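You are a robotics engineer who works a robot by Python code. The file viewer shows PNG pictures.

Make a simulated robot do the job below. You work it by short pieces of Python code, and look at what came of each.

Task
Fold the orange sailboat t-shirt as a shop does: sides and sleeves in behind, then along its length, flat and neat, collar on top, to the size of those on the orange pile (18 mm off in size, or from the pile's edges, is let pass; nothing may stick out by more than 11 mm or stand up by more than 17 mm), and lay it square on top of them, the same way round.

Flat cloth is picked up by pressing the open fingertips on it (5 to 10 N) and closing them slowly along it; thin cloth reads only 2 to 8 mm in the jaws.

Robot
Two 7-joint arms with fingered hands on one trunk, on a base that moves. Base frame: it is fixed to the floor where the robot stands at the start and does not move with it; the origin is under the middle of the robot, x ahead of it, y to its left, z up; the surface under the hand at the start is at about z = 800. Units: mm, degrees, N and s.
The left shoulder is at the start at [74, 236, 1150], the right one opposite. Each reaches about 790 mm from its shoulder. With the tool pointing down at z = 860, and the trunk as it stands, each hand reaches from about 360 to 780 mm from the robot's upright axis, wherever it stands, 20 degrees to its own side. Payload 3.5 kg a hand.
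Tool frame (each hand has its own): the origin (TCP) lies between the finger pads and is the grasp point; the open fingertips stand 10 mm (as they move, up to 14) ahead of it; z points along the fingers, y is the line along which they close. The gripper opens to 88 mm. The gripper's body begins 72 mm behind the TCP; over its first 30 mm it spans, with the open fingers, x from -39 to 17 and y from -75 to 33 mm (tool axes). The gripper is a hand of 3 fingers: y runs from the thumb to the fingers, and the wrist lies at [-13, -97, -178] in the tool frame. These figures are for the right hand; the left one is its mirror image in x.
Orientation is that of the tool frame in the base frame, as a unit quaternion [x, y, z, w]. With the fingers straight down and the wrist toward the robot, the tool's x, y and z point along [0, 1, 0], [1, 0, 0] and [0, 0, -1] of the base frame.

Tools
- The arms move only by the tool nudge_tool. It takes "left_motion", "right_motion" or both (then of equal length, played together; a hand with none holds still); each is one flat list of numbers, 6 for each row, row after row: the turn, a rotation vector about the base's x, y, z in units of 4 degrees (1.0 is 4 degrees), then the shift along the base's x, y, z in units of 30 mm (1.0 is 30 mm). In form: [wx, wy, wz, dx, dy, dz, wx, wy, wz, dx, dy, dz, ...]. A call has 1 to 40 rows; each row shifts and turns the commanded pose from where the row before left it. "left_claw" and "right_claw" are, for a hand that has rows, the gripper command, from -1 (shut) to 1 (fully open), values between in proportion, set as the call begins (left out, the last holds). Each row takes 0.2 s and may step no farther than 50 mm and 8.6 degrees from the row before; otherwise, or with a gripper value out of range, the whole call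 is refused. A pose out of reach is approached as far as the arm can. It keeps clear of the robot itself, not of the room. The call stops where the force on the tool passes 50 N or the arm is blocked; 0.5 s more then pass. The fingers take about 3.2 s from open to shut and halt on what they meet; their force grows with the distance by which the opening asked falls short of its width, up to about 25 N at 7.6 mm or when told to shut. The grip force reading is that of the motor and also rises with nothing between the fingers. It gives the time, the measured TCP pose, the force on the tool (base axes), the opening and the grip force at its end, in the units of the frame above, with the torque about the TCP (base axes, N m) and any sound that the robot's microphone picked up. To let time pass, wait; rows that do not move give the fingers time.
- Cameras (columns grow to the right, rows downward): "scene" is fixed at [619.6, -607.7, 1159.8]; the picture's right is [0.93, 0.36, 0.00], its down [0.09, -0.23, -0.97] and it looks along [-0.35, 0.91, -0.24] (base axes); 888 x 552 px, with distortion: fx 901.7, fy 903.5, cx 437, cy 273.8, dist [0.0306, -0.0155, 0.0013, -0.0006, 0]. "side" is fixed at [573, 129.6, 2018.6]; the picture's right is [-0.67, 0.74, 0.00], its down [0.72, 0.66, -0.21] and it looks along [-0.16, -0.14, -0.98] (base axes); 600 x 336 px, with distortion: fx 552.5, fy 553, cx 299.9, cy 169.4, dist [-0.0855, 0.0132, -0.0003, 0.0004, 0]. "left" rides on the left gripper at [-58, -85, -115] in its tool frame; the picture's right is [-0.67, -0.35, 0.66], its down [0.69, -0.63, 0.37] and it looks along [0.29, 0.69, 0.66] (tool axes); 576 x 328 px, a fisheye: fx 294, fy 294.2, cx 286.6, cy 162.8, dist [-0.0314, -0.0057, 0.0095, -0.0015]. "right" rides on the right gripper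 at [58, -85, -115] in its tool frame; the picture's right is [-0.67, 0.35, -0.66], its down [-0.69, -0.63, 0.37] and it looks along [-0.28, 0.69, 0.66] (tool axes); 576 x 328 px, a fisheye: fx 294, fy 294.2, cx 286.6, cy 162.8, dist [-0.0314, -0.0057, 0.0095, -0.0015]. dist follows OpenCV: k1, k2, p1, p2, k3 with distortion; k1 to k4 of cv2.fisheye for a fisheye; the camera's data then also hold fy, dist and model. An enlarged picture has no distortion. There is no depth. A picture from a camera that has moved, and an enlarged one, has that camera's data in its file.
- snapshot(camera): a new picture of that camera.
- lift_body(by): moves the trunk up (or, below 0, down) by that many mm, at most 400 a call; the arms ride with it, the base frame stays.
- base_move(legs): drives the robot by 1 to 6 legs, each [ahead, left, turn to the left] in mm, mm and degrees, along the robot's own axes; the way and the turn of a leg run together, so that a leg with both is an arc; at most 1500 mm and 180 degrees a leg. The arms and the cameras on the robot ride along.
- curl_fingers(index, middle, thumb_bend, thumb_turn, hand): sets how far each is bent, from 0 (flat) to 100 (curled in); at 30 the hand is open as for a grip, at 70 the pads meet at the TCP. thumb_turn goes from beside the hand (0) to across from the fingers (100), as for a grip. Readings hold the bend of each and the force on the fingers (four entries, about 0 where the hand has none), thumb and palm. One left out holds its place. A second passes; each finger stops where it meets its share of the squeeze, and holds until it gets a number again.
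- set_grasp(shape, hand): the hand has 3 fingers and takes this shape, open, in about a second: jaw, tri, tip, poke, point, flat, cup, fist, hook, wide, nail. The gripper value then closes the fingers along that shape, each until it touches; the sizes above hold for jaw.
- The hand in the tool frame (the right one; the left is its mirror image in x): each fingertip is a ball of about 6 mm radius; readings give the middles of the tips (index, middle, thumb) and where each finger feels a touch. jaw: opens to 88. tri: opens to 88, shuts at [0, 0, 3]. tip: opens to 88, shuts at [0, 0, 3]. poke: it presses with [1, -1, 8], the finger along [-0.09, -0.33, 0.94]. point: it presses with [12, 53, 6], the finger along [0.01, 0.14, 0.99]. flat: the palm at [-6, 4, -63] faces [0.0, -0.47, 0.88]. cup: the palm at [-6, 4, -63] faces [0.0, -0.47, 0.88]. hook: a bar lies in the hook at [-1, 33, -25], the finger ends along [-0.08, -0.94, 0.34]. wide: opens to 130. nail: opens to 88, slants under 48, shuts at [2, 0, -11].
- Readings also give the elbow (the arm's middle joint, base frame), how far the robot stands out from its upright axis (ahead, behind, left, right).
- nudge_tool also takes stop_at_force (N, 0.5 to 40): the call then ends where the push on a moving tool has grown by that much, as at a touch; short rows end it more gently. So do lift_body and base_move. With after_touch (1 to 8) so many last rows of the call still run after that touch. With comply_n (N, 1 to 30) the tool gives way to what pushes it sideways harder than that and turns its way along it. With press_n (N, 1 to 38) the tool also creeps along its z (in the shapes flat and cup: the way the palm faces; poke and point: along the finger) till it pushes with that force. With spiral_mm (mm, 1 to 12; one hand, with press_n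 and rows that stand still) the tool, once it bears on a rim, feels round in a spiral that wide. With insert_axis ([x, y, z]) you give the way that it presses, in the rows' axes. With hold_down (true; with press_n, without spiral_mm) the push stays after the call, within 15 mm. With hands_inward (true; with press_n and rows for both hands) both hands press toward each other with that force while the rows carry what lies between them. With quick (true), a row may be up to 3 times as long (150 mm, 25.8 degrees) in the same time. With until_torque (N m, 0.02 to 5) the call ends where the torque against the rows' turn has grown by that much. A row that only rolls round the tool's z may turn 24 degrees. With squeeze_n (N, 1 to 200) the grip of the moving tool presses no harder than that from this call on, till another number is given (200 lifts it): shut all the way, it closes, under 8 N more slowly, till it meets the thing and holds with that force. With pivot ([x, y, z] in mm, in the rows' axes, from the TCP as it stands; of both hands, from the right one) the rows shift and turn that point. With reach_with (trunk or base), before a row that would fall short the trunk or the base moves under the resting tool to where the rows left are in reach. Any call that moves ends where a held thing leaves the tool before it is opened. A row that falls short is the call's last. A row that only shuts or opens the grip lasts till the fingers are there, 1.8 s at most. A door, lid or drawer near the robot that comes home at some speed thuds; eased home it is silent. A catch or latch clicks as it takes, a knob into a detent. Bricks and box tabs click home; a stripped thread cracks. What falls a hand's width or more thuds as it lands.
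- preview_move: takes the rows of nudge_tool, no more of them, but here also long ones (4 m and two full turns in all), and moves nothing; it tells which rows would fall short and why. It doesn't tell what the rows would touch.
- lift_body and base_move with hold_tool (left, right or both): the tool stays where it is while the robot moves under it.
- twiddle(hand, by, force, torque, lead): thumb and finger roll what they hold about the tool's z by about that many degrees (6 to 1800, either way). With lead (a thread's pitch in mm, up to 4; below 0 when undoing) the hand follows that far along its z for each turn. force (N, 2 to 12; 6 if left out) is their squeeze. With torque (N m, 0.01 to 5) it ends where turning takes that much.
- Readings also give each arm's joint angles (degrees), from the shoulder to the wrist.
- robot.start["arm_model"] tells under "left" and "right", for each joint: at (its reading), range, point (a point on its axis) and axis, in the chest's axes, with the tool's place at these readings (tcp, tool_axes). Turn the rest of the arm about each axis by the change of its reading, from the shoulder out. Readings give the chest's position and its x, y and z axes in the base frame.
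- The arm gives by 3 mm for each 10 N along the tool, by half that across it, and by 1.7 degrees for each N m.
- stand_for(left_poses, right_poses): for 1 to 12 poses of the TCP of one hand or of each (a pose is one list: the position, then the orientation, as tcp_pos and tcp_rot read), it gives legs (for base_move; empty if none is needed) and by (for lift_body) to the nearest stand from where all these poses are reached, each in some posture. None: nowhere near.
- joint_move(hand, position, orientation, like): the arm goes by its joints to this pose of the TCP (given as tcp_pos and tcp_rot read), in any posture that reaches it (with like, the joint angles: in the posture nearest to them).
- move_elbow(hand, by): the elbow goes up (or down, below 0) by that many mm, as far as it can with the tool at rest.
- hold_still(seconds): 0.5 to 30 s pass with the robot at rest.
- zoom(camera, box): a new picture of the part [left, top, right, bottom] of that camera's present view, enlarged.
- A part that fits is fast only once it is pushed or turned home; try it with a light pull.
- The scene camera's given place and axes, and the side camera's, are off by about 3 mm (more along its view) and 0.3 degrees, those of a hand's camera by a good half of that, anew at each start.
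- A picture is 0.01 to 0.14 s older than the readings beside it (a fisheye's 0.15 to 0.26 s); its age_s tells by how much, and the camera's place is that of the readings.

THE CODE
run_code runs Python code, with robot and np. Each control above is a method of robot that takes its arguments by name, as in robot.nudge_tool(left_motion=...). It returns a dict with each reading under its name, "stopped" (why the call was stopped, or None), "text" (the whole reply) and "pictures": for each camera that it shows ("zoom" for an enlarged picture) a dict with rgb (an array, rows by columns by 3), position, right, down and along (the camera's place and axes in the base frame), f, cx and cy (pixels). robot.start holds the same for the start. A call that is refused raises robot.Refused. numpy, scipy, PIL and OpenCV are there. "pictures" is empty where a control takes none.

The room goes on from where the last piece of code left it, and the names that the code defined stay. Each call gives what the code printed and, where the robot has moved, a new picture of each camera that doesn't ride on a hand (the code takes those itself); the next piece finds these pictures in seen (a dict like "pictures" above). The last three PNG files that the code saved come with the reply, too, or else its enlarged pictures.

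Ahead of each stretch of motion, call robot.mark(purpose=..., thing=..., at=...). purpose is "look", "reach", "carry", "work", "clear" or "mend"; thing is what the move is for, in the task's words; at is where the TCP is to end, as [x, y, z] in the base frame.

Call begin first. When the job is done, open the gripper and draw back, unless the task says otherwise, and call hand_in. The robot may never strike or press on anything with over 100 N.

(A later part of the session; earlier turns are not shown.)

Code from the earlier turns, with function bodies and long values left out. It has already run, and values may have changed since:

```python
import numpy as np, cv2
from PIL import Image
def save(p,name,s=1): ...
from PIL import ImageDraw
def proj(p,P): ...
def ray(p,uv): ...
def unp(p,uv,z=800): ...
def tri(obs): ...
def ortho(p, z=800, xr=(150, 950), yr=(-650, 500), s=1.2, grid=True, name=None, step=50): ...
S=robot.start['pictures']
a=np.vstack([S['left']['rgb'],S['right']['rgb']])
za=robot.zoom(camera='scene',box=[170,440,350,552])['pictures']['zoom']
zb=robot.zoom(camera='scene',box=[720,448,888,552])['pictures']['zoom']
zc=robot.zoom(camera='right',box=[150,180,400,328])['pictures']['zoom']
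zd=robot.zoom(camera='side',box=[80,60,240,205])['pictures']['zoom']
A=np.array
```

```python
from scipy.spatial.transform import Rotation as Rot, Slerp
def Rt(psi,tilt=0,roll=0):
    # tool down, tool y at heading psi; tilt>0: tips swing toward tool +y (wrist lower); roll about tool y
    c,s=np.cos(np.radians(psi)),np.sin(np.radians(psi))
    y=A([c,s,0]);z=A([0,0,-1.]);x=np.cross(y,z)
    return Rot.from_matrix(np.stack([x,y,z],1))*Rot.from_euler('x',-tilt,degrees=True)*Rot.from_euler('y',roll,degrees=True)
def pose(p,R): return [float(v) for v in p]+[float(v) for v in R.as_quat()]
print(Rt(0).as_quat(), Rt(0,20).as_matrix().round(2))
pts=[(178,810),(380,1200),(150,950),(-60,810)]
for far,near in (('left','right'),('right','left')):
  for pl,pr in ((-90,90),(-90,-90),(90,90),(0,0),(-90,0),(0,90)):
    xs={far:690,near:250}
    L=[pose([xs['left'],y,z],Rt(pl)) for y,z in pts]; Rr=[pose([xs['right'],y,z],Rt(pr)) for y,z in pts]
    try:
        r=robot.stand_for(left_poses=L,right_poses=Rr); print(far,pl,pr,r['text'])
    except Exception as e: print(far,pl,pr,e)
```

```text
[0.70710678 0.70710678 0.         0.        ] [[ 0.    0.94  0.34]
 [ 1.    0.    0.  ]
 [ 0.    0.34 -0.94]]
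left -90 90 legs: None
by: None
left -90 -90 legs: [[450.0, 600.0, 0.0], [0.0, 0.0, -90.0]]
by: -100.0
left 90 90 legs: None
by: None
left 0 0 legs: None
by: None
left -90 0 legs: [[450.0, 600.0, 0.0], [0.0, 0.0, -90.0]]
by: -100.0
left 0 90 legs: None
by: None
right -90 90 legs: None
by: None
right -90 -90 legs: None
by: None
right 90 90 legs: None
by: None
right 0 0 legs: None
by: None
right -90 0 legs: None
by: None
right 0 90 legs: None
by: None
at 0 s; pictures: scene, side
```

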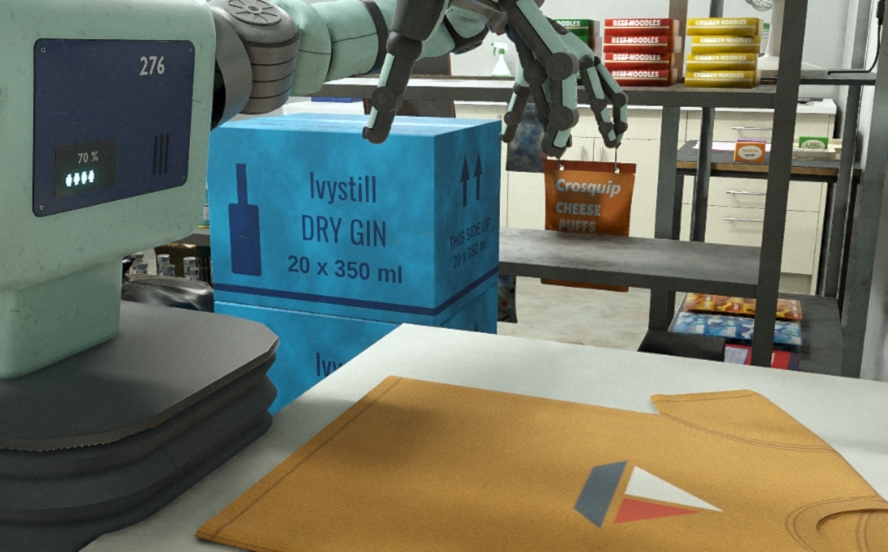

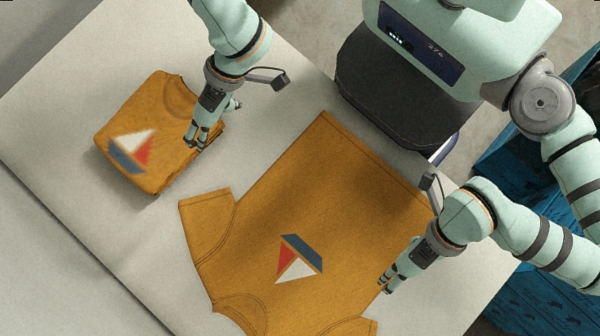

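```python
AM=robot.start['arm_model']
def rod(a,t):
    K=A([[0,-a[2],a[1]],[a[2],0,-a[0]],[-a[1],a[0],0]]); return np.eye(3)+np.sin(t)*K+(1-np.cos(t))*K@K
for h in AM:
    m=AM[h]; m['P']=A(m['point']); m['Ax']=A(m['axis'])/np.linalg.norm(m['axis'],axis=1,keepdims=True); m['q0']=A(m['at']); m['rg']=A(m['range'])
    m['R0']=Rot.from_matrix(A(m['tool_axes']).T).as_matrix()
CH0=(A(robot.start['chest position']),A(robot.start['chest axes']).T)
def fk(h,q,ch=CH0):
    m=AM[h]; R=ch[1].copy(); t=ch[0].copy(); P=[];X=[]
    for i in range(7):
        p=R@m['P'][i]+t; a=R@m['Ax'][i]; P.append(p);X.append(a)
        Ri=rod(a/np.linalg.norm(a),np.radians(q[i]-m['q0'][i])); R=Ri@R; t=Ri@(t-p)+p
    return R@A(m['tcp'])+t,R@m['R0'],A(P),A(X)
for h in AM:
    p,R,P,X=fk(h,AM[h]['q0']); print(h,p.round(0),P.round(0),np.linalg.norm(P[3]-P[1]),np.linalg.norm(P[5]-P[3]), R.T@(P[5]-p), R.T@(P[6]-p))
def ik(h,p,R,q=None,ch=CH0,it=60):
    m=AM[h]; q=(m['q0'] if q is None else A(q,float)).copy(); Rm=R.as_matrix()
    for k in range(it):
        pp,RR,P,X=fk(h,q,ch)
        e=np.r_[A(p)-pp,200*Rot.from_matrix(Rm@RR.T).as_rotvec()]
        n=np.linalg.norm(e)
        if n<0.5: break
        if n>80: e*=80/n
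        J=np.vstack([np.cross(X,pp-P).T,200*X.T])
        w=np.ones(7)
        for _ in range(2):
            Jw=J*w; dq=w*(Jw.T@np.linalg.solve(Jw@Jw.T+100*np.eye(6),e))
            qn=q+np.degrees(dq); bad=(qn<m['rg'][:,0]+2)|(qn>m['rg'][:,1]-2)
            if not bad.any(): break
            w[bad]=0.02
        q=np.clip(qn,m['rg'][:,0]+2,m['rg'][:,1]-2)
    return q,n,P
def rows_from(p0,R0,path):
    out=[];p=A(p0,float);R=R0
    for pp,RR in path:
        out+=list(np.degrees((RR*R.inv()).as_rotvec())/4)+list((A(pp,float)-p)/30); p=A(pp,float);R=RR
    return [float(v) for v in out]
st=robot.start
def cur(h): return A(st[h+'_tcp_pos'],float),Rot.from_quat(st[h+'_tcp_rot'])
r=robot.preview_move(left_motion=rows_from(*cur('left'),[([690,178,810],Rt(-90))]))
print(r)
r=robot.preview_move(right_motion=rows_from(*cur('right'),[([255,178,810],Rt(90))]))
print(r['text'])
```

```text
left [ 416.  227. 1080.] [[  53.  173. 1139.]
 [  75.  236. 1150.]
 [ 109.  319. 1161.]
 [ 214.  500. 1199.]
 [ 264.  423. 1225.]
 [ 319.  239. 1257.]
 [ 352.  240. 1214.]] 302.51785593556633 287.31768654763687 [  12.68651756  -96.88346231 -177.84055755] [  12.69152933  -63.81185094 -133.8747569 ]
right [ 458. -158. 1118.] [[  53. -173. 1139.]
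 [  76. -233. 1161.]
 [ 127. -301. 1191.]
 [ 267. -441. 1269.]
 [ 314. -359. 1286.]
 [ 361. -171. 1295.]
 [ 394. -171. 1251.]] 302.4607845861206 287.26370884295056 [ -12.77509035  -96.88794368 -177.8287498 ] [ -12.70740942  -63.76351619 -133.90277965]
{'stopped': None, 'text': 'left hand would fall short: row 1 (row 1: the arm is stretched; short by 48.0 mm and 11.0 degrees; the last pose is in reach with the trunk moved by -200.0 mm; with reach_with the robot looks for a place from which the rows are in reach)\nleft fingertips at the last pose, as now bent (base frame): [[684.0, 129.0, 810.0], [698.0, 128.0, 809.0], [689.0, 228.0, 810.0]]', 'left hand would fall short': 'row 1 (row 1: the arm is stretched; short by 48.0 mm and 11.0 degrees; the last pose is in reach with the trunk moved by -200.0 mm; with reach_with the robot looks for a place from which the rows are in reach)', 'left fingertips at the last pose, as now bent (base frame)': [[684.0, 129.0, 810.0], [698.0, 128.0, 809.0], [689.0, 228.0, 810.0]], 'pictures': {}}
every row is in reach
right fingertips at the last pose, as now bent (base frame): [[249.0, 227.0, 809.0], [263.0, 228.0, 808.0], [254.0, 128.0, 810.0]]
at 0 s; pictures: scene, side
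```

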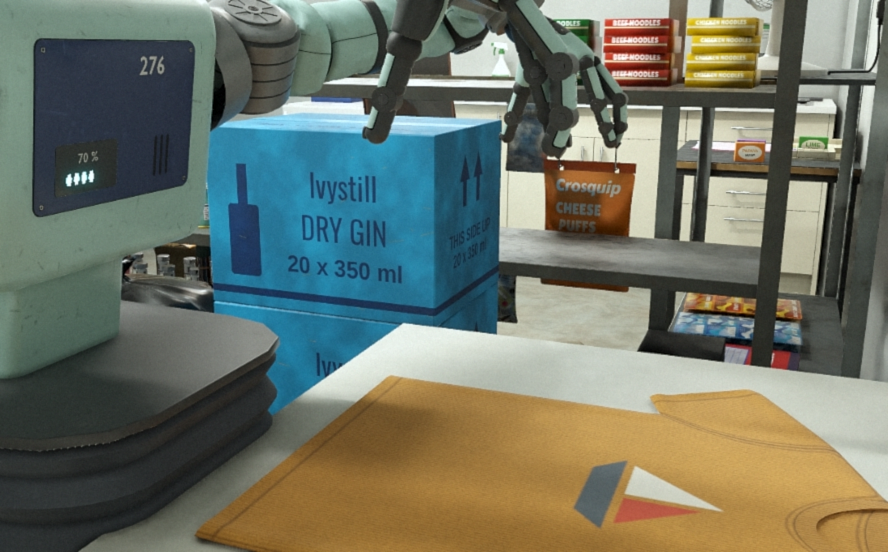

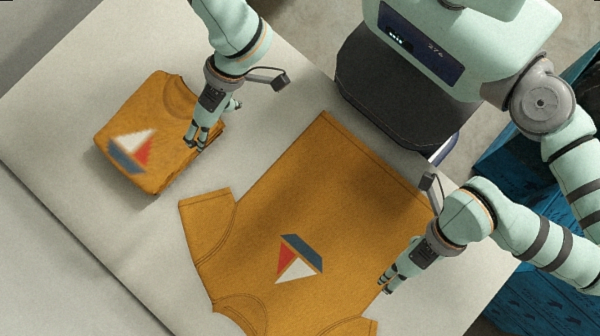

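```python
for x in (640,660,680,700,720,750,780):
    r=robot.stand_for(left_poses=[pose([x,236,810],Rt(-90))]); print(x,r['text'].replace('\n',' '))
zs=robot.zoom(camera='side',box=[310,0,510,200])['pictures']['zoom']; save(zs,'a.png',2)
zt=robot.zoom(camera='scene',box=[0,250,400,552])['pictures']['zoom']; save(zt,'b.png',1.3)
zu=robot.zoom(camera='side',box=[420,30,600,336])['pictures']['zoom']; save(zu,'c.png',2)
```

```text
640 legs: [[75.0, 0.0, 0.0]] by: -100.0
660 legs: [[75.0, 0.0, 0.0], [0.0, 0.0, -15.0]] by: -100.0
680 legs: [[75.0, 0.0, 0.0], [0.0, 0.0, -15.0]] by: -100.0
700 legs: [[75.0, 75.0, 0.0], [0.0, 0.0, -15.0]] by: -100.0
720 legs: [[75.0, 75.0, 0.0], [0.0, 0.0, -15.0]] by: -100.0
750 legs: [[75.0, 75.0, 0.0], [0.0, 0.0, -15.0]] by: -100.0
780 legs: [[75.0, 75.0, 0.0], [0.0, 0.0, -15.0]] by: -100.0
at 0 s; pictures: scene, side, a.png, b.png, c.png
```

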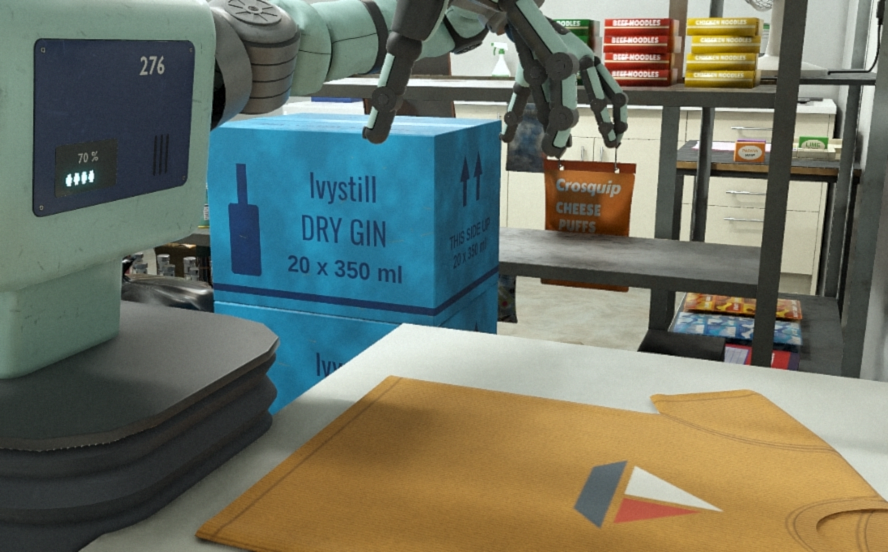

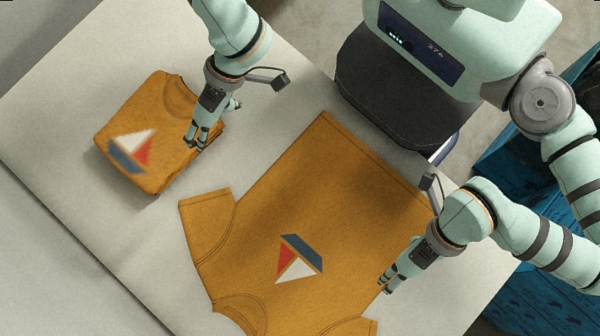

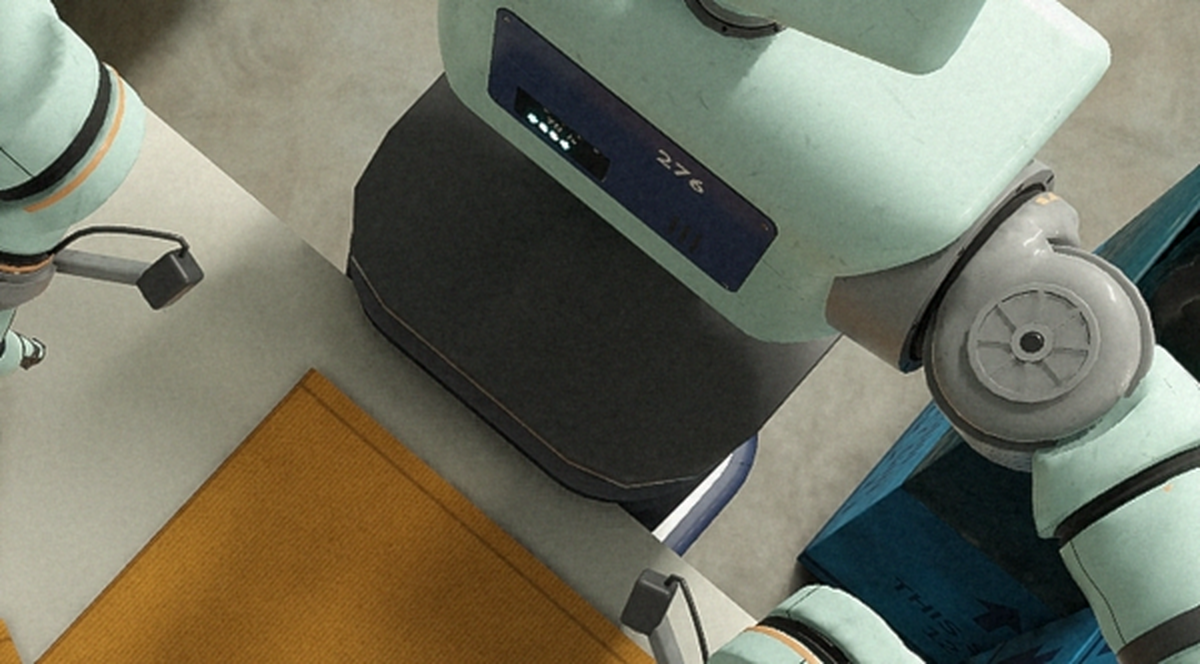

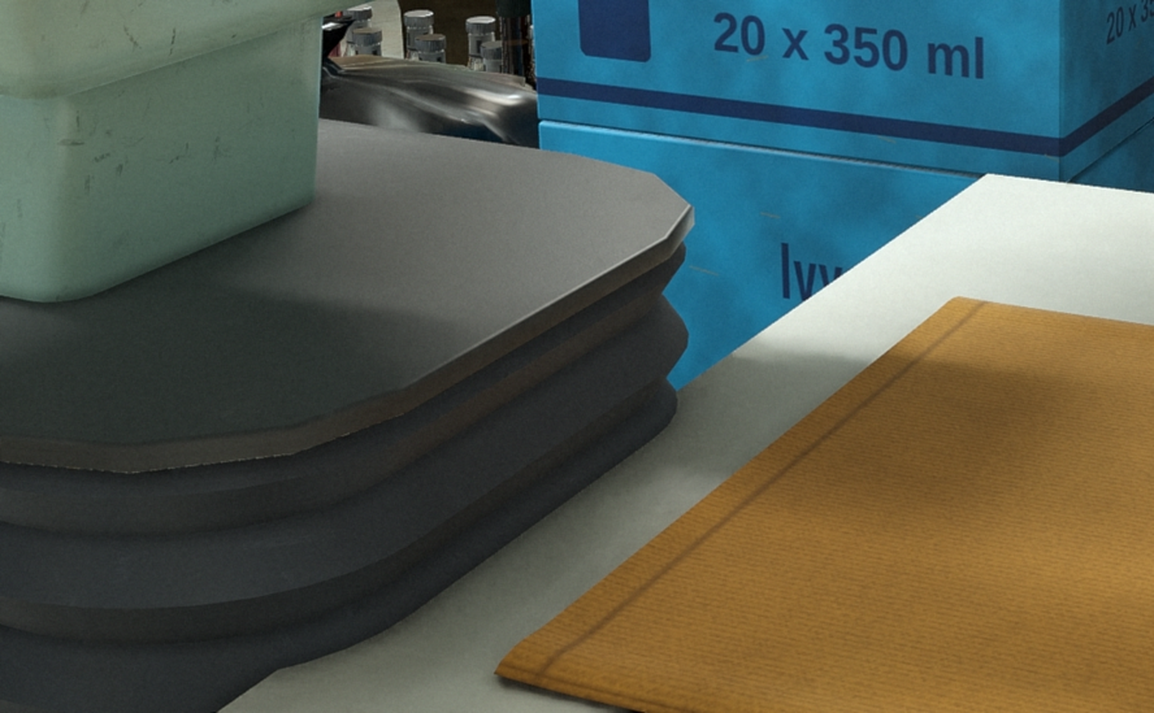

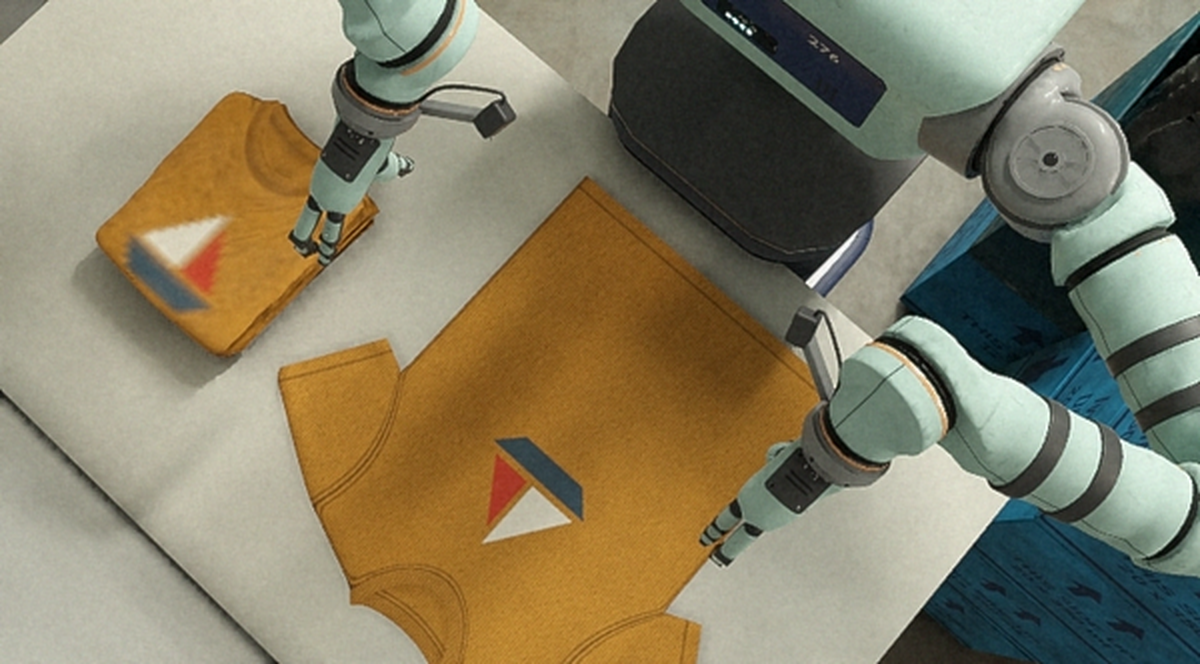

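```python
print('base edge',unp(zs,A([[757,440],[680,553]])/2,z=250).round(0))
print('box',unp(zs,A([[800,555],[935,400]])/2,z=0).round(0))
print('table corner',unp(S['side'],[[1300/2.5,655/2.5],[258/2.5,0],[0,245/2.5]],z=800).round(0))
def base_pose(): return A(st['robot x, y, heading'],float)
def to_cur(p,R,b):
    c=base_pose(); Rz=Rot.from_euler('z',c[2]-b[2],degrees=True)
    return Rz.apply(A(p,float)-A([b[0],b[1],0]))+A([c[0],c[1],0]), Rz*R
def prev(L=None,Rr=None,b=None,dz=0):
    kw={}
    for h,P in (('left',L),('right',Rr)):
        if P is None: continue
        if b is not None: P=[to_cur(A(p,float)-A([0,0,dz]),R,b) for p,R in P]
        kw[h+'_motion']=rows_from(*cur(h),P)
    t=robot.preview_move(**kw)['text']
    return ' | '.join(l for l in t.split('\n') if 'fingertips at' not in l)
yz=[(-19,900),(-19,810),(-60,950),(-130,1080),(-200,1190),(-100,1090),(0,990),(100,890),(200,820)]
for b in ([-35,0,-25],[-35,0,-35],[-35,0,-45],[-35,-50,-35],[-35,-50,-45]):
    L=[([678,y,z],Rt(-90,t)) for (y,z),t in zip(yz,[0,0,10,20,30,30,30,25,25])]
    Rr=[([252,y,z],Rt(90,t)) for (y,z),t in zip(yz,[0,0,0,0,0,0,-10,-20,-25])]
    print(b,prev(L,Rr,b))
```

```text
base edge [[-165.  182.  250.]
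 [ -20.  198.  250.]]
box [[-195.  312.    0.]
 [-447.  314.    0.]]
table corner [[ 206.  454.  800.]
 [ 385. -695.  800.]
 [ 728. -696.  800.]]
[-35, 0, -25] left hand would fall short: row 5, 9 (row 5: the arm is stretched; short by 66.0 mm and 5.0 degrees; the last pose is in reach with the trunk moved by -150.0 mm; with reach_with the robot looks for a place from which the rows are in reach) | right hand would fall short: row 8, 9 (row 8: the arm would meet the robot's body; short by 118.0 mm and 9.0 degrees; no clear posture reaches the last pose from here; it does with the base 0.0 mm ahead and 200.0 to the left; it does with the tool turned by [27.0, 13.0, 0.0] degrees about the base axes; with reach_with the robot looks for a place from which the rows are in reach)
[-35, 0, -35] left hand would fall short: row 9 (row 9: the arm is stretched; short by 23.0 mm and 0.0 degrees; the last pose is in reach with the trunk moved by -150.0 mm; with reach_with the robot looks for a place from which the rows are in reach) | right hand would fall short: row 1, 7, 8, 9 (row 1: the arm would meet the robot's body; short by 29.0 mm and 8.0 degrees; no clear posture reaches the last pose from here; it does with the base -141.0 mm ahead and 141.0 to the left; with reach_with the robot looks for a place from which the rows are in reach)
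[-35, 0, -45] left hand would fall short: row 9 (row 9: the arm is stretched; short by 5.0 mm and 0.0 degrees; the last pose is in reach with the trunk moved by -150.0 mm; with reach_with the robot looks for a place from which the rows are in reach) | right hand would fall short: row 1, 2, 3, 7, 8, 9 (row 1: the arm would meet the robot's body; short by 74.0 mm and 21.0 degrees; no clear posture reaches the last pose from here; it does with the base -212.0 mm ahead and 212.0 to the left; with reach_with the robot looks for a place from which the rows are in reach)
[-35, -50, -35] left hand would fall short: row 9 (row 9: the arm is stretched; short by 60.0 mm and 0.0 degrees; the last pose is in reach with the trunk moved by -100.0 mm; with reach_with the robot looks for a place from which the rows are in reach) | right hand would fall short: row 1, 2, 3, 4, 5, 6, 7, 8, 9 (row 1: joint 7 at its end (1 is at the shoulder); short by 64.0 mm and 17.0 degrees; no clear posture reaches the last pose from here; it does with the base -212.0 mm ahead and 212.0 to the left; with reach_with the robot looks for a place from which the rows are in reach)
[-35, -50, -45] left hand would fall short: row 9 (row 9: the arm is stretched; short by 45.0 mm and 0.0 degrees; the last pose is in reach with the trunk moved by -100.0 mm; with reach_with the robot looks for a place from which the rows are in reach) | right hand would fall short: row 1, 2, 3, 4, 5, 6, 7, 8, 9 (row 1: joint 7 at its end (1 is at the shoulder); short by 97.0 mm and 26.0 degrees; no clear posture reaches the last pose from here; it does with the base -212.0 mm ahead and 212.0 to the left; with reach_with the robot looks for a place from which the rows are in reach)
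at 0 s; pictures: scene, side
```

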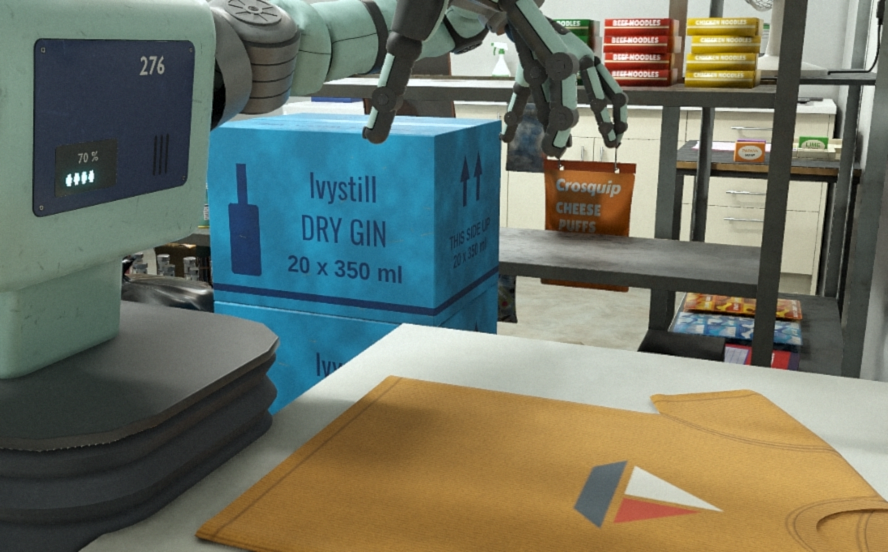

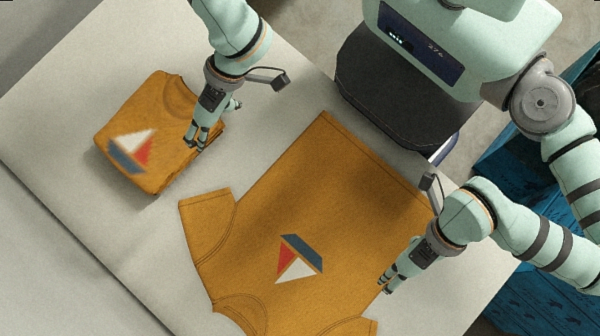

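```python
import time,re
def short(t):
    o=[]
    for l in t.split(' | '):
        m=re.match(r'(\w+) hand would fall short: row ([\d, ]+)\((row \d+): ([^;]*); (short by [^;]*)',l)
        o.append(f"{m[1]} rows {m[2]}: {m[4]}, {m[5]}" if m else l[:150])
    return ' | '.join(o)
t0=time.time()
yz=[(-19,900),(-19,810),(-60,950),(-130,1080),(-200,1190),(-100,1090),(0,990),(50,940),(100,890),(150,850),(200,815)]
for b in ([0,0,0],[-15,0,-10],[-25,0,-20],[-25,50,-20],[-30,50,-30]):
  for psi in (75,90,110):
    Rr=[([252,y,z],Rt(psi,0)) for (y,z) in yz]
    print(b,psi,short(prev(None,Rr,b)))
print(time.time()-t0)
```

```text
[0, 0, 0] 75 right rows 1, 2, 3, 4, 5, 6, 7, 8, 9 : joint 4, 5, 7 at its end (1 is at the shoulder), short by 178.0 mm and 40.0 degrees
[0, 0, 0] 90 right rows 1, 2, 3, 4, 5, 6, 7, 8 : joint 4, 7 at its end (1 is at the shoulder), short by 161.0 mm and 44.0 degrees
[0, 0, 0] 110 right rows 4, 5, 6, 11 : joint 3, 4 at its end (1 is at the shoulder), short by 123.0 mm and 0.0 degrees
[-15, 0, -10] 75 right rows 3, 4, 5, 6, 7 : joint 4, 7 at its end (1 is at the shoulder), short by 12.0 mm and 0.0 degrees
[-15, 0, -10] 90 right rows 4, 5, 6, 11 : joint 1, 3, 5 at its end (1 is at the shoulder), short by 8.0 mm and 0.0 degrees
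[-15, 0, -10] 110 right rows 10, 11 : the arm would meet the robot's body, short by 64.0 mm and 0.0 degrees
[-25, 0, -20] 75 right rows 5, 6, 9 : joint 1, 5 at its end (1 is at the shoulder), short by 74.0 mm and 0.0 degrees
[-25, 0, -20] 90 right rows 9, 10, 11 : the arm would meet the robot's body, short by 47.0 mm and 0.0 degrees
[-25, 0, -20] 110 right rows 9, 10, 11 : the arm would meet the robot's body, short by 59.0 mm and 0.0 degrees
[-25, 50, -20] 75 right rows 5, 6, 11 : joint 3, 5 at its end (1 is at the shoulder), short by 124.0 mm and 0.0 degrees
[-25, 50, -20] 90 right rows 10 : the arm would meet the robot's body, short by 36.0 mm and 0.0 degrees
[-25, 50, -20] 110 right rows 1, 2, 10, 11 : joint 7 at its end (1 is at the shoulder), short by 134.0 mm and 52.0 degrees
[-30, 50, -30] 75 right rows 9, 11 : the arm would meet the robot's body, short by 35.0 mm and 0.0 degrees
[-30, 50, -30] 90 right rows 9, 10, 11 : the arm would meet the robot's body, short by 47.0 mm and 0.0 degrees
[-30, 50, -30] 110 right rows 1, 2, 3, 4, 5, 6, 7, 8, 9, 10, 11 : joint 7 at its end (1 is at the shoulder), short by 161.0 mm and 62.0 degrees
12.027362823486328
at 0 s; pictures: scene, side
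```

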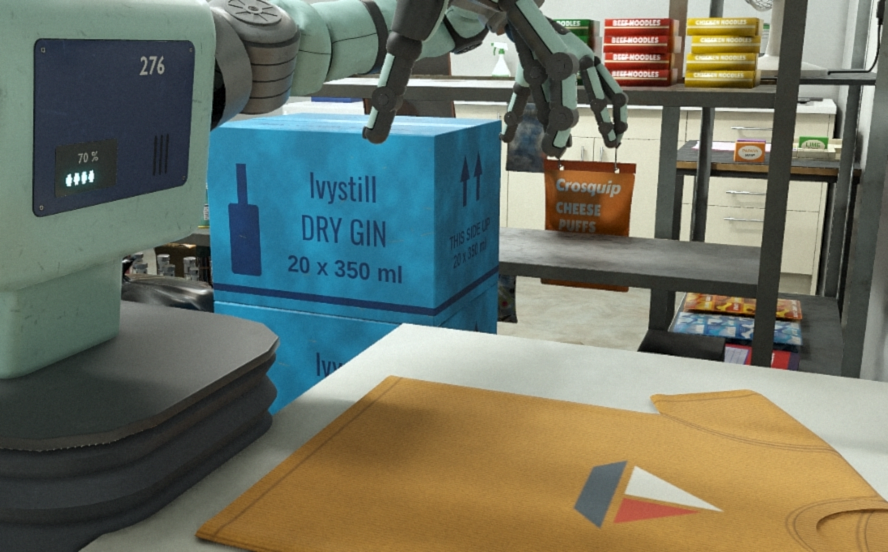

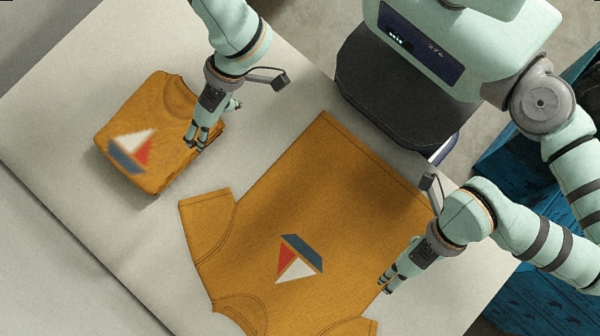

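```python
zu=robot.zoom(camera='side',box=[440,20,600,180])['pictures']['zoom']
zv=robot.zoom(camera='side',box=[440,176,600,336])['pictures']['zoom']
g=lambda a:(255*(a/255.)**0.6).astype(np.uint8)
save(g(np.vstack([zu['rgb'],zv['rgb']])),'a.png',2)
ortho(S['side'],z=1048,xr=(-400,500),yr=(-600,700),s=1,name='o1.png',step=100)
for uv in ([433,137],[212,127],[500,123],[290,114]):
    print(uv,[unp(S['scene'],[uv],z).round(0).tolist() for z in (1030,1048,1060)])
```

```text
[433, 137] [[[116.0, 682.0, 1030.0]], [[186.0, 503.0, 1048.0]], [[233.0, 384.0, 1060.0]]]
[212, 127] [[[-301.0, 711.0, 1030.0]], [[-173.0, 528.0, 1048.0]], [[-88.0, 406.0, 1060.0]]]
[500, 123] [[[132.0, 976.0, 1030.0]], [[200.0, 756.0, 1048.0]], [[245.0, 610.0, 1060.0]]]
[290, 114] [[[-339.0, 1041.0, 1030.0]], [[-206.0, 812.0, 1048.0]], [[-118.0, 660.0, 1060.0]]]
at 0 s; pictures: a.png, o1.png
```

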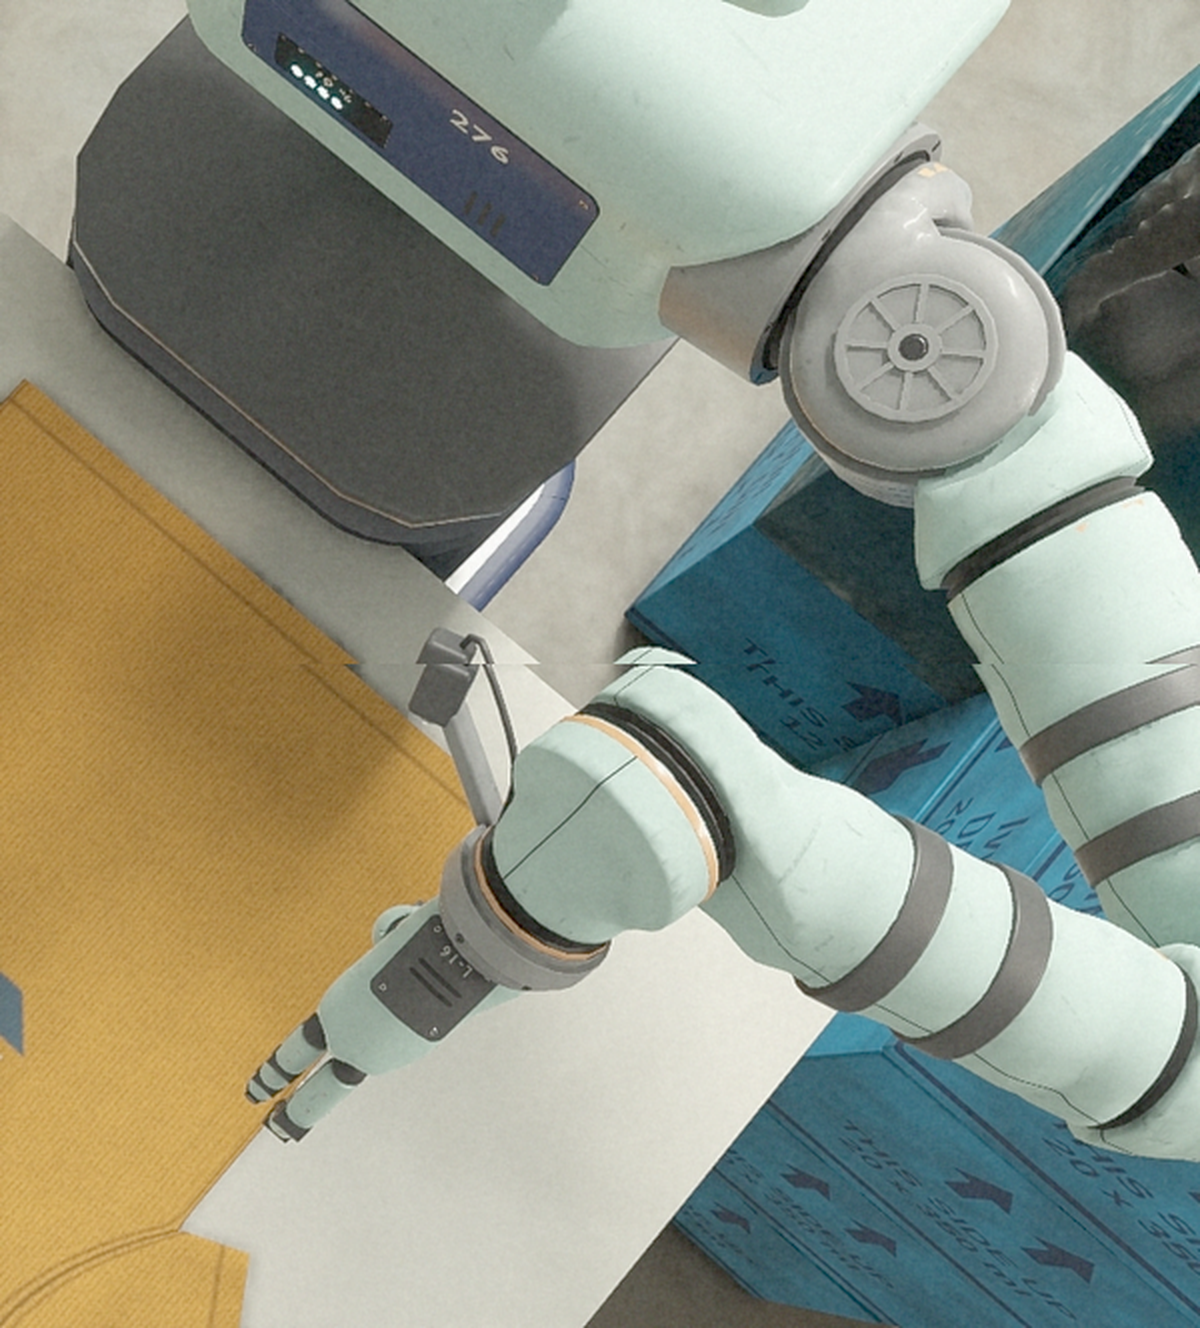

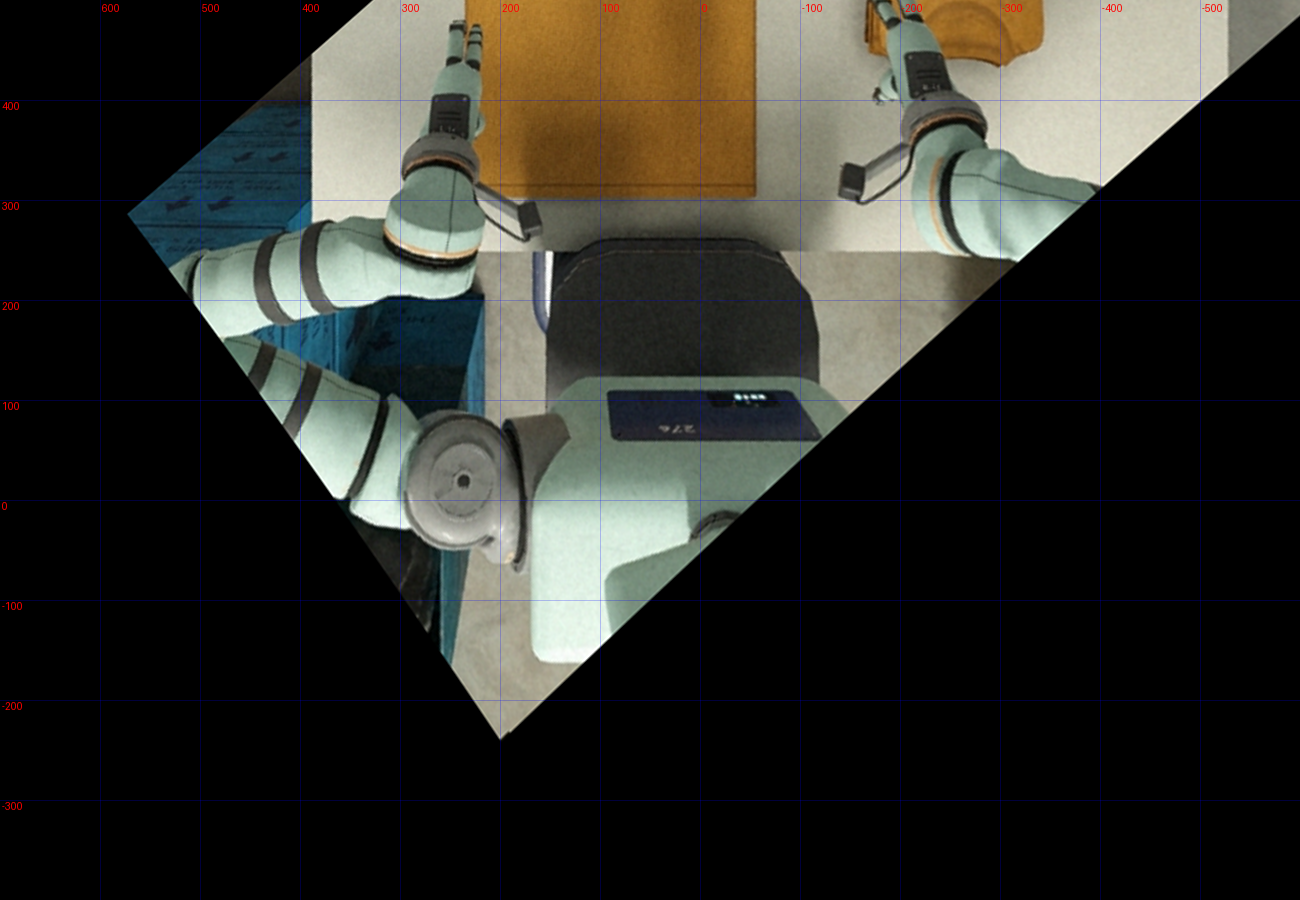

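```python
t0=time.time()
yz=[(178,900),(178,810),(200,950),(250,1080),(310,1190),(210,1090),(110,990),(60,940),(10,890),(-40,850),(-80,815)]
tl=[0,0,10,25,35,30,20,10,0,0,0]
for b in ([-45,-100,45],[-45,-100,60],[-45,-150,60],[-45,-100,75],[-45,-180,75]):
  Rr=[([678,y,z],Rt(90,t)) for (y,z),t in zip(yz,tl)]
  print(b,'R',short(prev(None,Rr,b)))
  for psi in (90,45,-45,-90):
    L=[([252,y,z],Rt(psi,0)) for (y,z) in yz]
    print(b,psi,short(prev(L,None,b)))
print(time.time()-t0)
```

```text
[-45, -100, 45] R right rows 1, 2, 3, 4, 5, 6, 7, 8, 9, 10, 11 : joint 7 at its end (1 is at the shoulder), short by 165.0 mm and 21.0 degrees
[-45, -100, 45] 90 left rows 1, 2, 3, 6, 7, 8, 9, 10, 11 : the arm would meet the robot's body, short by 35.0 mm and 5.0 degrees
[-45, -100, 45] 45 left rows 9, 10, 11 : the arm would meet the robot's body, short by 12.0 mm and 0.0 degrees
[-45, -100, 45] -45 every row is in reach
[-45, -100, 45] -90 left rows 5, 6 : joint 5 at its end (1 is at the shoulder), short by 114.0 mm and 0.0 degrees
[-45, -100, 60] R right rows 1, 2, 3, 4, 5, 6, 7, 8, 9, 10, 11 : joint 7 at its end (1 is at the shoulder), short by 183.0 mm and 13.0 degrees
[-45, -100, 60] 90 left rows 1, 2, 3, 4, 5, 6, 7, 8, 9, 10, 11 : the arm would meet the robot's body, short by 37.0 mm and 3.0 degrees
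[-45, -100, 60] 45 left rows 4, 5, 6, 9, 10, 11 : the arm would meet the other arm, short by 65.0 mm and 0.0 degrees
[-45, -100, 60] -45 every row is in reach
[-45, -100, 60] -90 left rows 5, 6, 7, 8, 9, 10, 11 : joint 5 at its end (1 is at the shoulder), short by 115.0 mm and 0.0 degrees
[-45, -150, 60] R right rows 1, 2, 3, 4, 5, 6, 7, 8, 9, 10, 11 : joint 7 at its end (1 is at the shoulder), short by 180.0 mm and 13.0 degrees
[-45, -150, 60] 90 left rows 4, 5, 6, 7, 8, 9, 10, 11 : the arm would meet the other arm, short by 84.0 mm and 0.0 degrees
[-45, -150, 60] 45 left rows 6, 7, 8, 9, 10, 11 : the arm would meet the other arm, short by 4.0 mm and 0.0 degrees
[-45, -150, 60] -45 every row is in reach
[-45, -150, 60] -90 left rows 4, 5, 6, 7, 8, 9, 10, 11 : joint 5 at its end (1 is at the shoulder), short by 11.0 mm and 0.0 degrees
[-45, -100, 75] R right rows 1, 2, 3, 4, 5, 6, 7, 8, 9, 10, 11 : joint 7 at its end (1 is at the shoulder), short by 225.0 mm and 6.0 degrees
[-45, -100, 75] 90 left rows 1, 2, 3, 4, 5, 6, 7, 8, 9, 10, 11 : the arm would meet the robot's body, short by 47.0 mm and 1.0 degrees
[-45, -100, 75] 45 left rows 4, 5, 6, 8, 9, 10, 11 : the arm would meet the other arm, short by 46.0 mm and 0.0 degrees
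[-45, -100, 75] -45 left rows 1, 3, 4, 5, 6, 7, 8, 10, 11 : the arm would meet the other arm, short by 26.0 mm and 6.0 degrees
[-45, -100, 75] -90 left rows 1, 2, 3, 4, 5, 6, 7, 8, 9, 10, 11 : the arm would meet the other arm, short by 60.0 mm and 21.0 degrees
[-45, -180, 75] R right rows 1, 2, 3, 4, 5, 6, 7, 8, 9, 10, 11 : joint 7 at its end (1 is at the shoulder), short by 216.0 mm and 6.0 degrees
[-45, -180, 75] 90 left rows 4, 5, 6, 7, 8, 9, 10, 11 : the arm would meet the other arm, short by 89.0 mm and 0.0 degrees
[-45, -180, 75] 45 left rows 3, 4, 5, 6, 7, 10, 11 : the arm would meet the other arm, short by 16.0 mm and 0.0 degrees
[-45, -180, 75] -45 left rows 3, 4, 5, 6, 7, 8, 9, 10, 11 : the arm would meet the other arm, short by 46.0 mm and 0.0 degrees
[-45, -180, 75] -90 left rows 1, 2, 3, 4, 5, 6, 7, 8, 9, 10, 11 : the arm would meet the other arm, short by 55.0 mm and 20.0 degrees
23.0441472530365
at 0 s; pictures: scene, side
```

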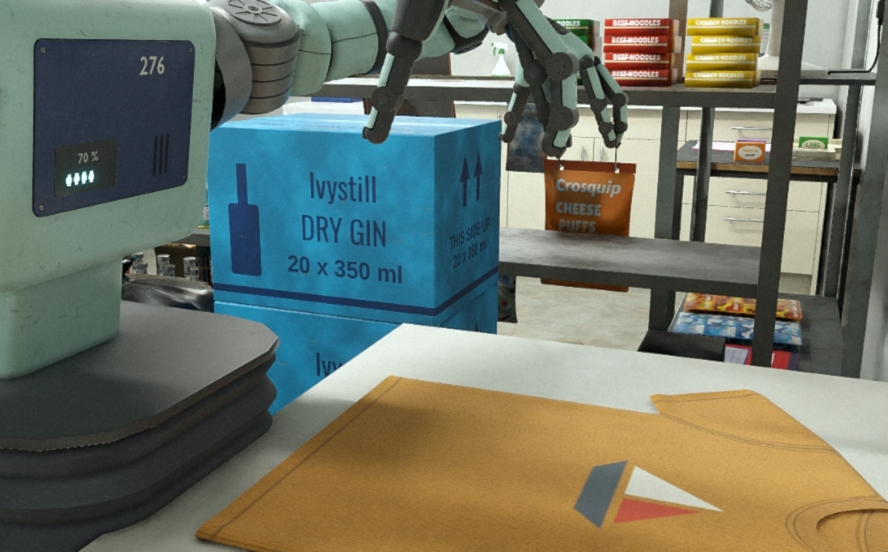

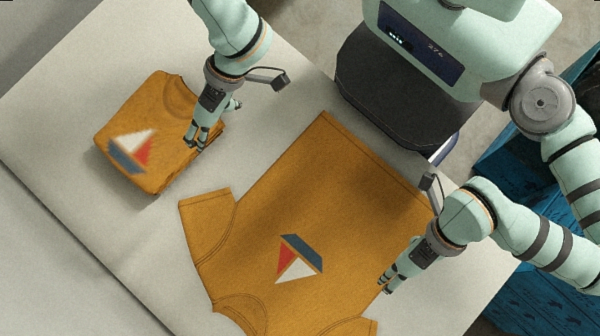

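```python
def chest_at(b,dz=0):
    c=A(robot.start['robot x, y, heading']); Rz=Rot.from_euler('z',b[2]-c[2],degrees=True).as_matrix()
    return (Rz@(CH0[0]-A([c[0],c[1],0]))+A([b[0],b[1],dz]), Rz@CH0[1])
def swivel(h,P):
    s,e,w=P[1],P[3],P[5]; n=(w-s)/np.linalg.norm(w-s); d=A([0,0,-1.]); d=d-n*(d@n); d/=np.linalg.norm(d)
    o=np.cross(d,n)*(1 if h=='right' else -1); v=e-s
    return np.degrees(np.arctan2(v@o,v@d))   # 0: elbow down, 90: elbow out
def ik_s(h,p,R,sw,q,ch):
    q=A(q,float).copy(); Rm=R.as_matrix()
    for k in range(80):
        pp,RR,P,X=fk(h,q,ch); s0=swivel(h,P)
        e=np.r_[A(p)-pp,200*Rot.from_matrix(Rm@RR.T).as_rotvec(),100*np.radians((sw-s0+180)%360-180)]
        n=np.linalg.norm(e)
        if n<0.5: break
        if n>80: e*=80/n
        js=np.zeros(7)
        for i in range(4):
            Q=P.copy(); Q[i:]+=1e-3*np.cross(X[i],P[i:]-P[i]); js[i]=np.radians(swivel(h,Q)-s0)/1e-3
        J=np.vstack([np.cross(X,pp-P).T,200*X.T,100*js])
        q+=np.degrees(J.T@np.linalg.solve(J@J.T+50*np.eye(7),e))
    return q,n,P
def wrap(q): return (A(q)+180)%360-180
def flip(q): q=A(q).copy(); q[4]+=180;q[5]*=-1;q[6]+=180; return wrap(q)
for h in AM: print(h,swivel(h,fk(h,AM[h]['q0'])[2]), np.abs(fk(h,flip(AM[h]['q0']))[0]-fk(h,AM[h]['q0'])[0]).max())
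np.set_printoptions(suppress=True,linewidth=200,precision=1)
b=[-45,-120,55]; ch=chest_at(b)
for h,x,psi,tls in (('right',678,90,tl),('left',252,-90,[0]*11),('left',252,-60,[0]*11)):
  for sw in (30,60,90):
    q=AM[h]['q0']; print(h,psi,'swivel',sw)
    for i in (1,3,4,6,10):
        y,z=yz[i]
        q,n,P=ik_s(h,[x,y,z],Rt(psi,tls[i]),sw,q,ch); print('  ',y,z,wrap(q).round(0),round(n),flip(q)[4:].round(0),P[3].round(0))
```

```text
left 87.21038299986394 189.58117471500822
right 99.00623295524223 187.56802645126095
right 90 swivel 30
   178 810 [  68.   38.    6.   11. -144.   74.   88.] 2 [ 36. -74. -92.] [ 445.  -52. 1066.]
   250 1080 [  88.   47.   -5.   12. -124.   84.   91.] 11 [ 56. -84. -89.] [ 454.  -44. 1179.]
   310 1190 [  94.   42.  -16.    5. -108.   81.   98.] 87 [ 72. -81. -82.] [ 467.  -82. 1206.]
   110 990 [  55.   54. -170.  -43.   53.   92.   93.] 0 [-127.  -92.  -87.] [ 463. -181. 1018.]
   -80 815 [  32.   52. -152.  -43.   33.  102.   71.] 0 [-147. -102. -109.] [ 417. -256.  953.]
right 90 swivel 60
   178 810 [ 78.  36. 147.  11.  78.  71.  77.] 2 [-102.  -71. -103.] [ 445.  -52. 1067.]
   250 1080 [100.  46. 173.  11.  57.  81.  79.] 11 [-123.  -81. -101.] [ 453.  -43. 1181.]
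   310 1190 [108.  42. 156.  11.  81.  74.  85.] 12 [-99. -74. -95.] [ 438.  -28. 1219.]
   110 990 [  88.   56. -177.   11.   44.  100.   61.] 47 [-136. -100. -119.] [ 479. -105. 1138.]
   -80 815 [  63.   60. -177.   11.   43.  101.   46.] 46 [-137. -101. -134.] [ 479. -184. 1060.]
right 90 swivel 90
   178 810 [ 70.  44. -60.  12. -77.  67.  91.] 2 [103. -67. -89.] [ 445.  -52. 1066.]
   250 1080 [ 89.  49. -31.  11. -98.  81.  92.] 157 [ 82. -81. -88.] [ 454.  -44. 1179.]
   310 1190 [ 99.  49. -49.  11. -73.  68.  99.] 16 [107. -68. -81.] [ 439.  -28. 1218.]
   110 990 [  74.   56.   -4.   11. -124.  102.   72.] 137 [  56. -102. -108.] [ 479. -106. 1136.]
   -80 815 [  48.   60.   -3.   11. -123.  103.   57.] 50 [  57. -103. -123.] [ 478. -186. 1058.]
left -90 swivel 30
   178 810 [  58.   -1.  -34.   64.  114. -130.  -42.] 0 [-66. 130. 138.] [-17. 227. 956.]
   250 1080 [  88.    7.  -18.   59.  152. -156.   -7.] 14 [-28. 156. 173.] [  19.  289. 1109.]
   310 1190 [ 116.   16.  -46.   10. -169. -172.  -15.] 155 [ 11. 172. 165.] [   8.  284. 1257.]
   110 990 [  81.   -9.  155.  -60.  -48. -145.  -13.] 0 [132. 145. 167.] [  25.  230. 1011.]
   -80 815 [  59.  -26.  126.  -55.  -86. -100.  -38.] 0 [ 94. 100. 142.] [  8. 132. 933.]
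left -90 swivel 60
   178 810 [  69.   10.  -58.   64.  126. -105.  -52.] 0 [-54. 105. 128.] [ -22.  278. 1003.]
   250 1080 [  95.   18.  -41.   58.  164. -142.  -21.] 0 [-16. 142. 159.] [   0.  311. 1151.]
   310 1190 [ 118.   19.  -88.    9. -138. -160.  -27.] 176 [ 42. 160. 153.] [   4.  284. 1263.]
   110 990 [ 90.   3. 132. -61.  61. 118.  70.] 0 [-119. -118. -110.] [   6.  291. 1075.]
   -80 815 [ 74. -20. 108. -55.  65.  81.  92.] 0 [-115.  -81.  -88.] [ 35. 190. 991.]
left -90 swivel 90
   178 810 [ 83.  16. -83.  65. 143. -84. -66.] 0 [-37.  84. 114.] [ -10.  303. 1067.]
   250 1080 [ 106.   26.  -69.   59.  173. -120.  -44.] 0 [ -7. 120. 136.] [ -17.  320. 1210.]
   310 1190 [ 120.   16.  -69.   17. -138. -180.   -9.] 9 [ 42. 180. 171.] [  28.  255. 1268.]
   110 990 [ 99.  21. -72.  83. 151. -89. -41.] 0 [-29.  89. 139.] [  -2.  313. 1163.]
   -80 815 [ 89.  -7. -90.  78. 124. -58. -39.] 0 [-56.  58. 141.] [  65.  208. 1071.]
left -60 swivel 30
   178 810 [  50.    5.  -35.   81.   98. -109.  -24.] 0 [-82. 109. 156.] [-64. 234. 925.]
   250 1080 [  80.   10.  -16.   76.  140. -148.   15.] 0 [ -40.  148. -165.] [  -1.  297. 1073.]
   310 1190 [ 101.   15.  -11.   48.  157. -165.   19.] 0 [ -23.  165. -161.] [  11.  300. 1192.]
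   110 990 [  65.   -0.  -30.   97.  117. -131.   17.] 0 [ -63.  131. -163.] [ -3. 242. 984.]
   -80 815 [ 46. -11. -64.  92.  75. -94.   2.] 0 [-105.   94. -178.] [-25. 145. 908.]
left -60 swivel 60
   178 810 [ 63.  19. -58.  82. 108. -83. -29.] 0 [-72.  83. 151.] [-71. 300. 984.]
   250 1080 [  88.   26.  -40.   77.  141. -115.   -8.] 0 [-39. 115. 172.] [ -43.  340. 1130.]
   310 1190 [ 106.   25.  -38.   48.  158. -134.   -7.] 0 [-22. 134. 173.] [ -20.  319. 1224.]
   110 990 [ 78.  17. -49.  98. 119. -98.   3.] 0 [ -61.   98. -177.] [ -26.  312. 1059.]
   -80 815 [ 67.  -3. -77.  93.  82. -71.   8.] 0 [ -98.   71. -172.] [ 12. 213. 977.]
left -60 swivel 90
   178 810 [ 80.  25. -83.  82. 123. -58. -40.] 0 [-57.  58. 140.] [ -54.  333. 1066.]
   250 1080 [103.  37. -68.  77. 154. -91. -27.] 0 [-26.  91. 153.] [ -69.  350. 1210.]
   310 1190 [ 115.   33.  -68.   49.  173. -117.  -25.] 0 [ -7. 117. 155.] [ -42.  318. 1268.]
   110 990 [ 96.  28. -72.  98. 128. -68. -12.] 0 [-52.  68. 168.] [ -37.  338. 1163.]
   -80 815 [ 88.  -1. -92.  93.  86. -45.  11.] 0 [ -94.   45. -169.] [  51.  234. 1070.]
at 0 s; pictures: none, as the robot has not moved
```

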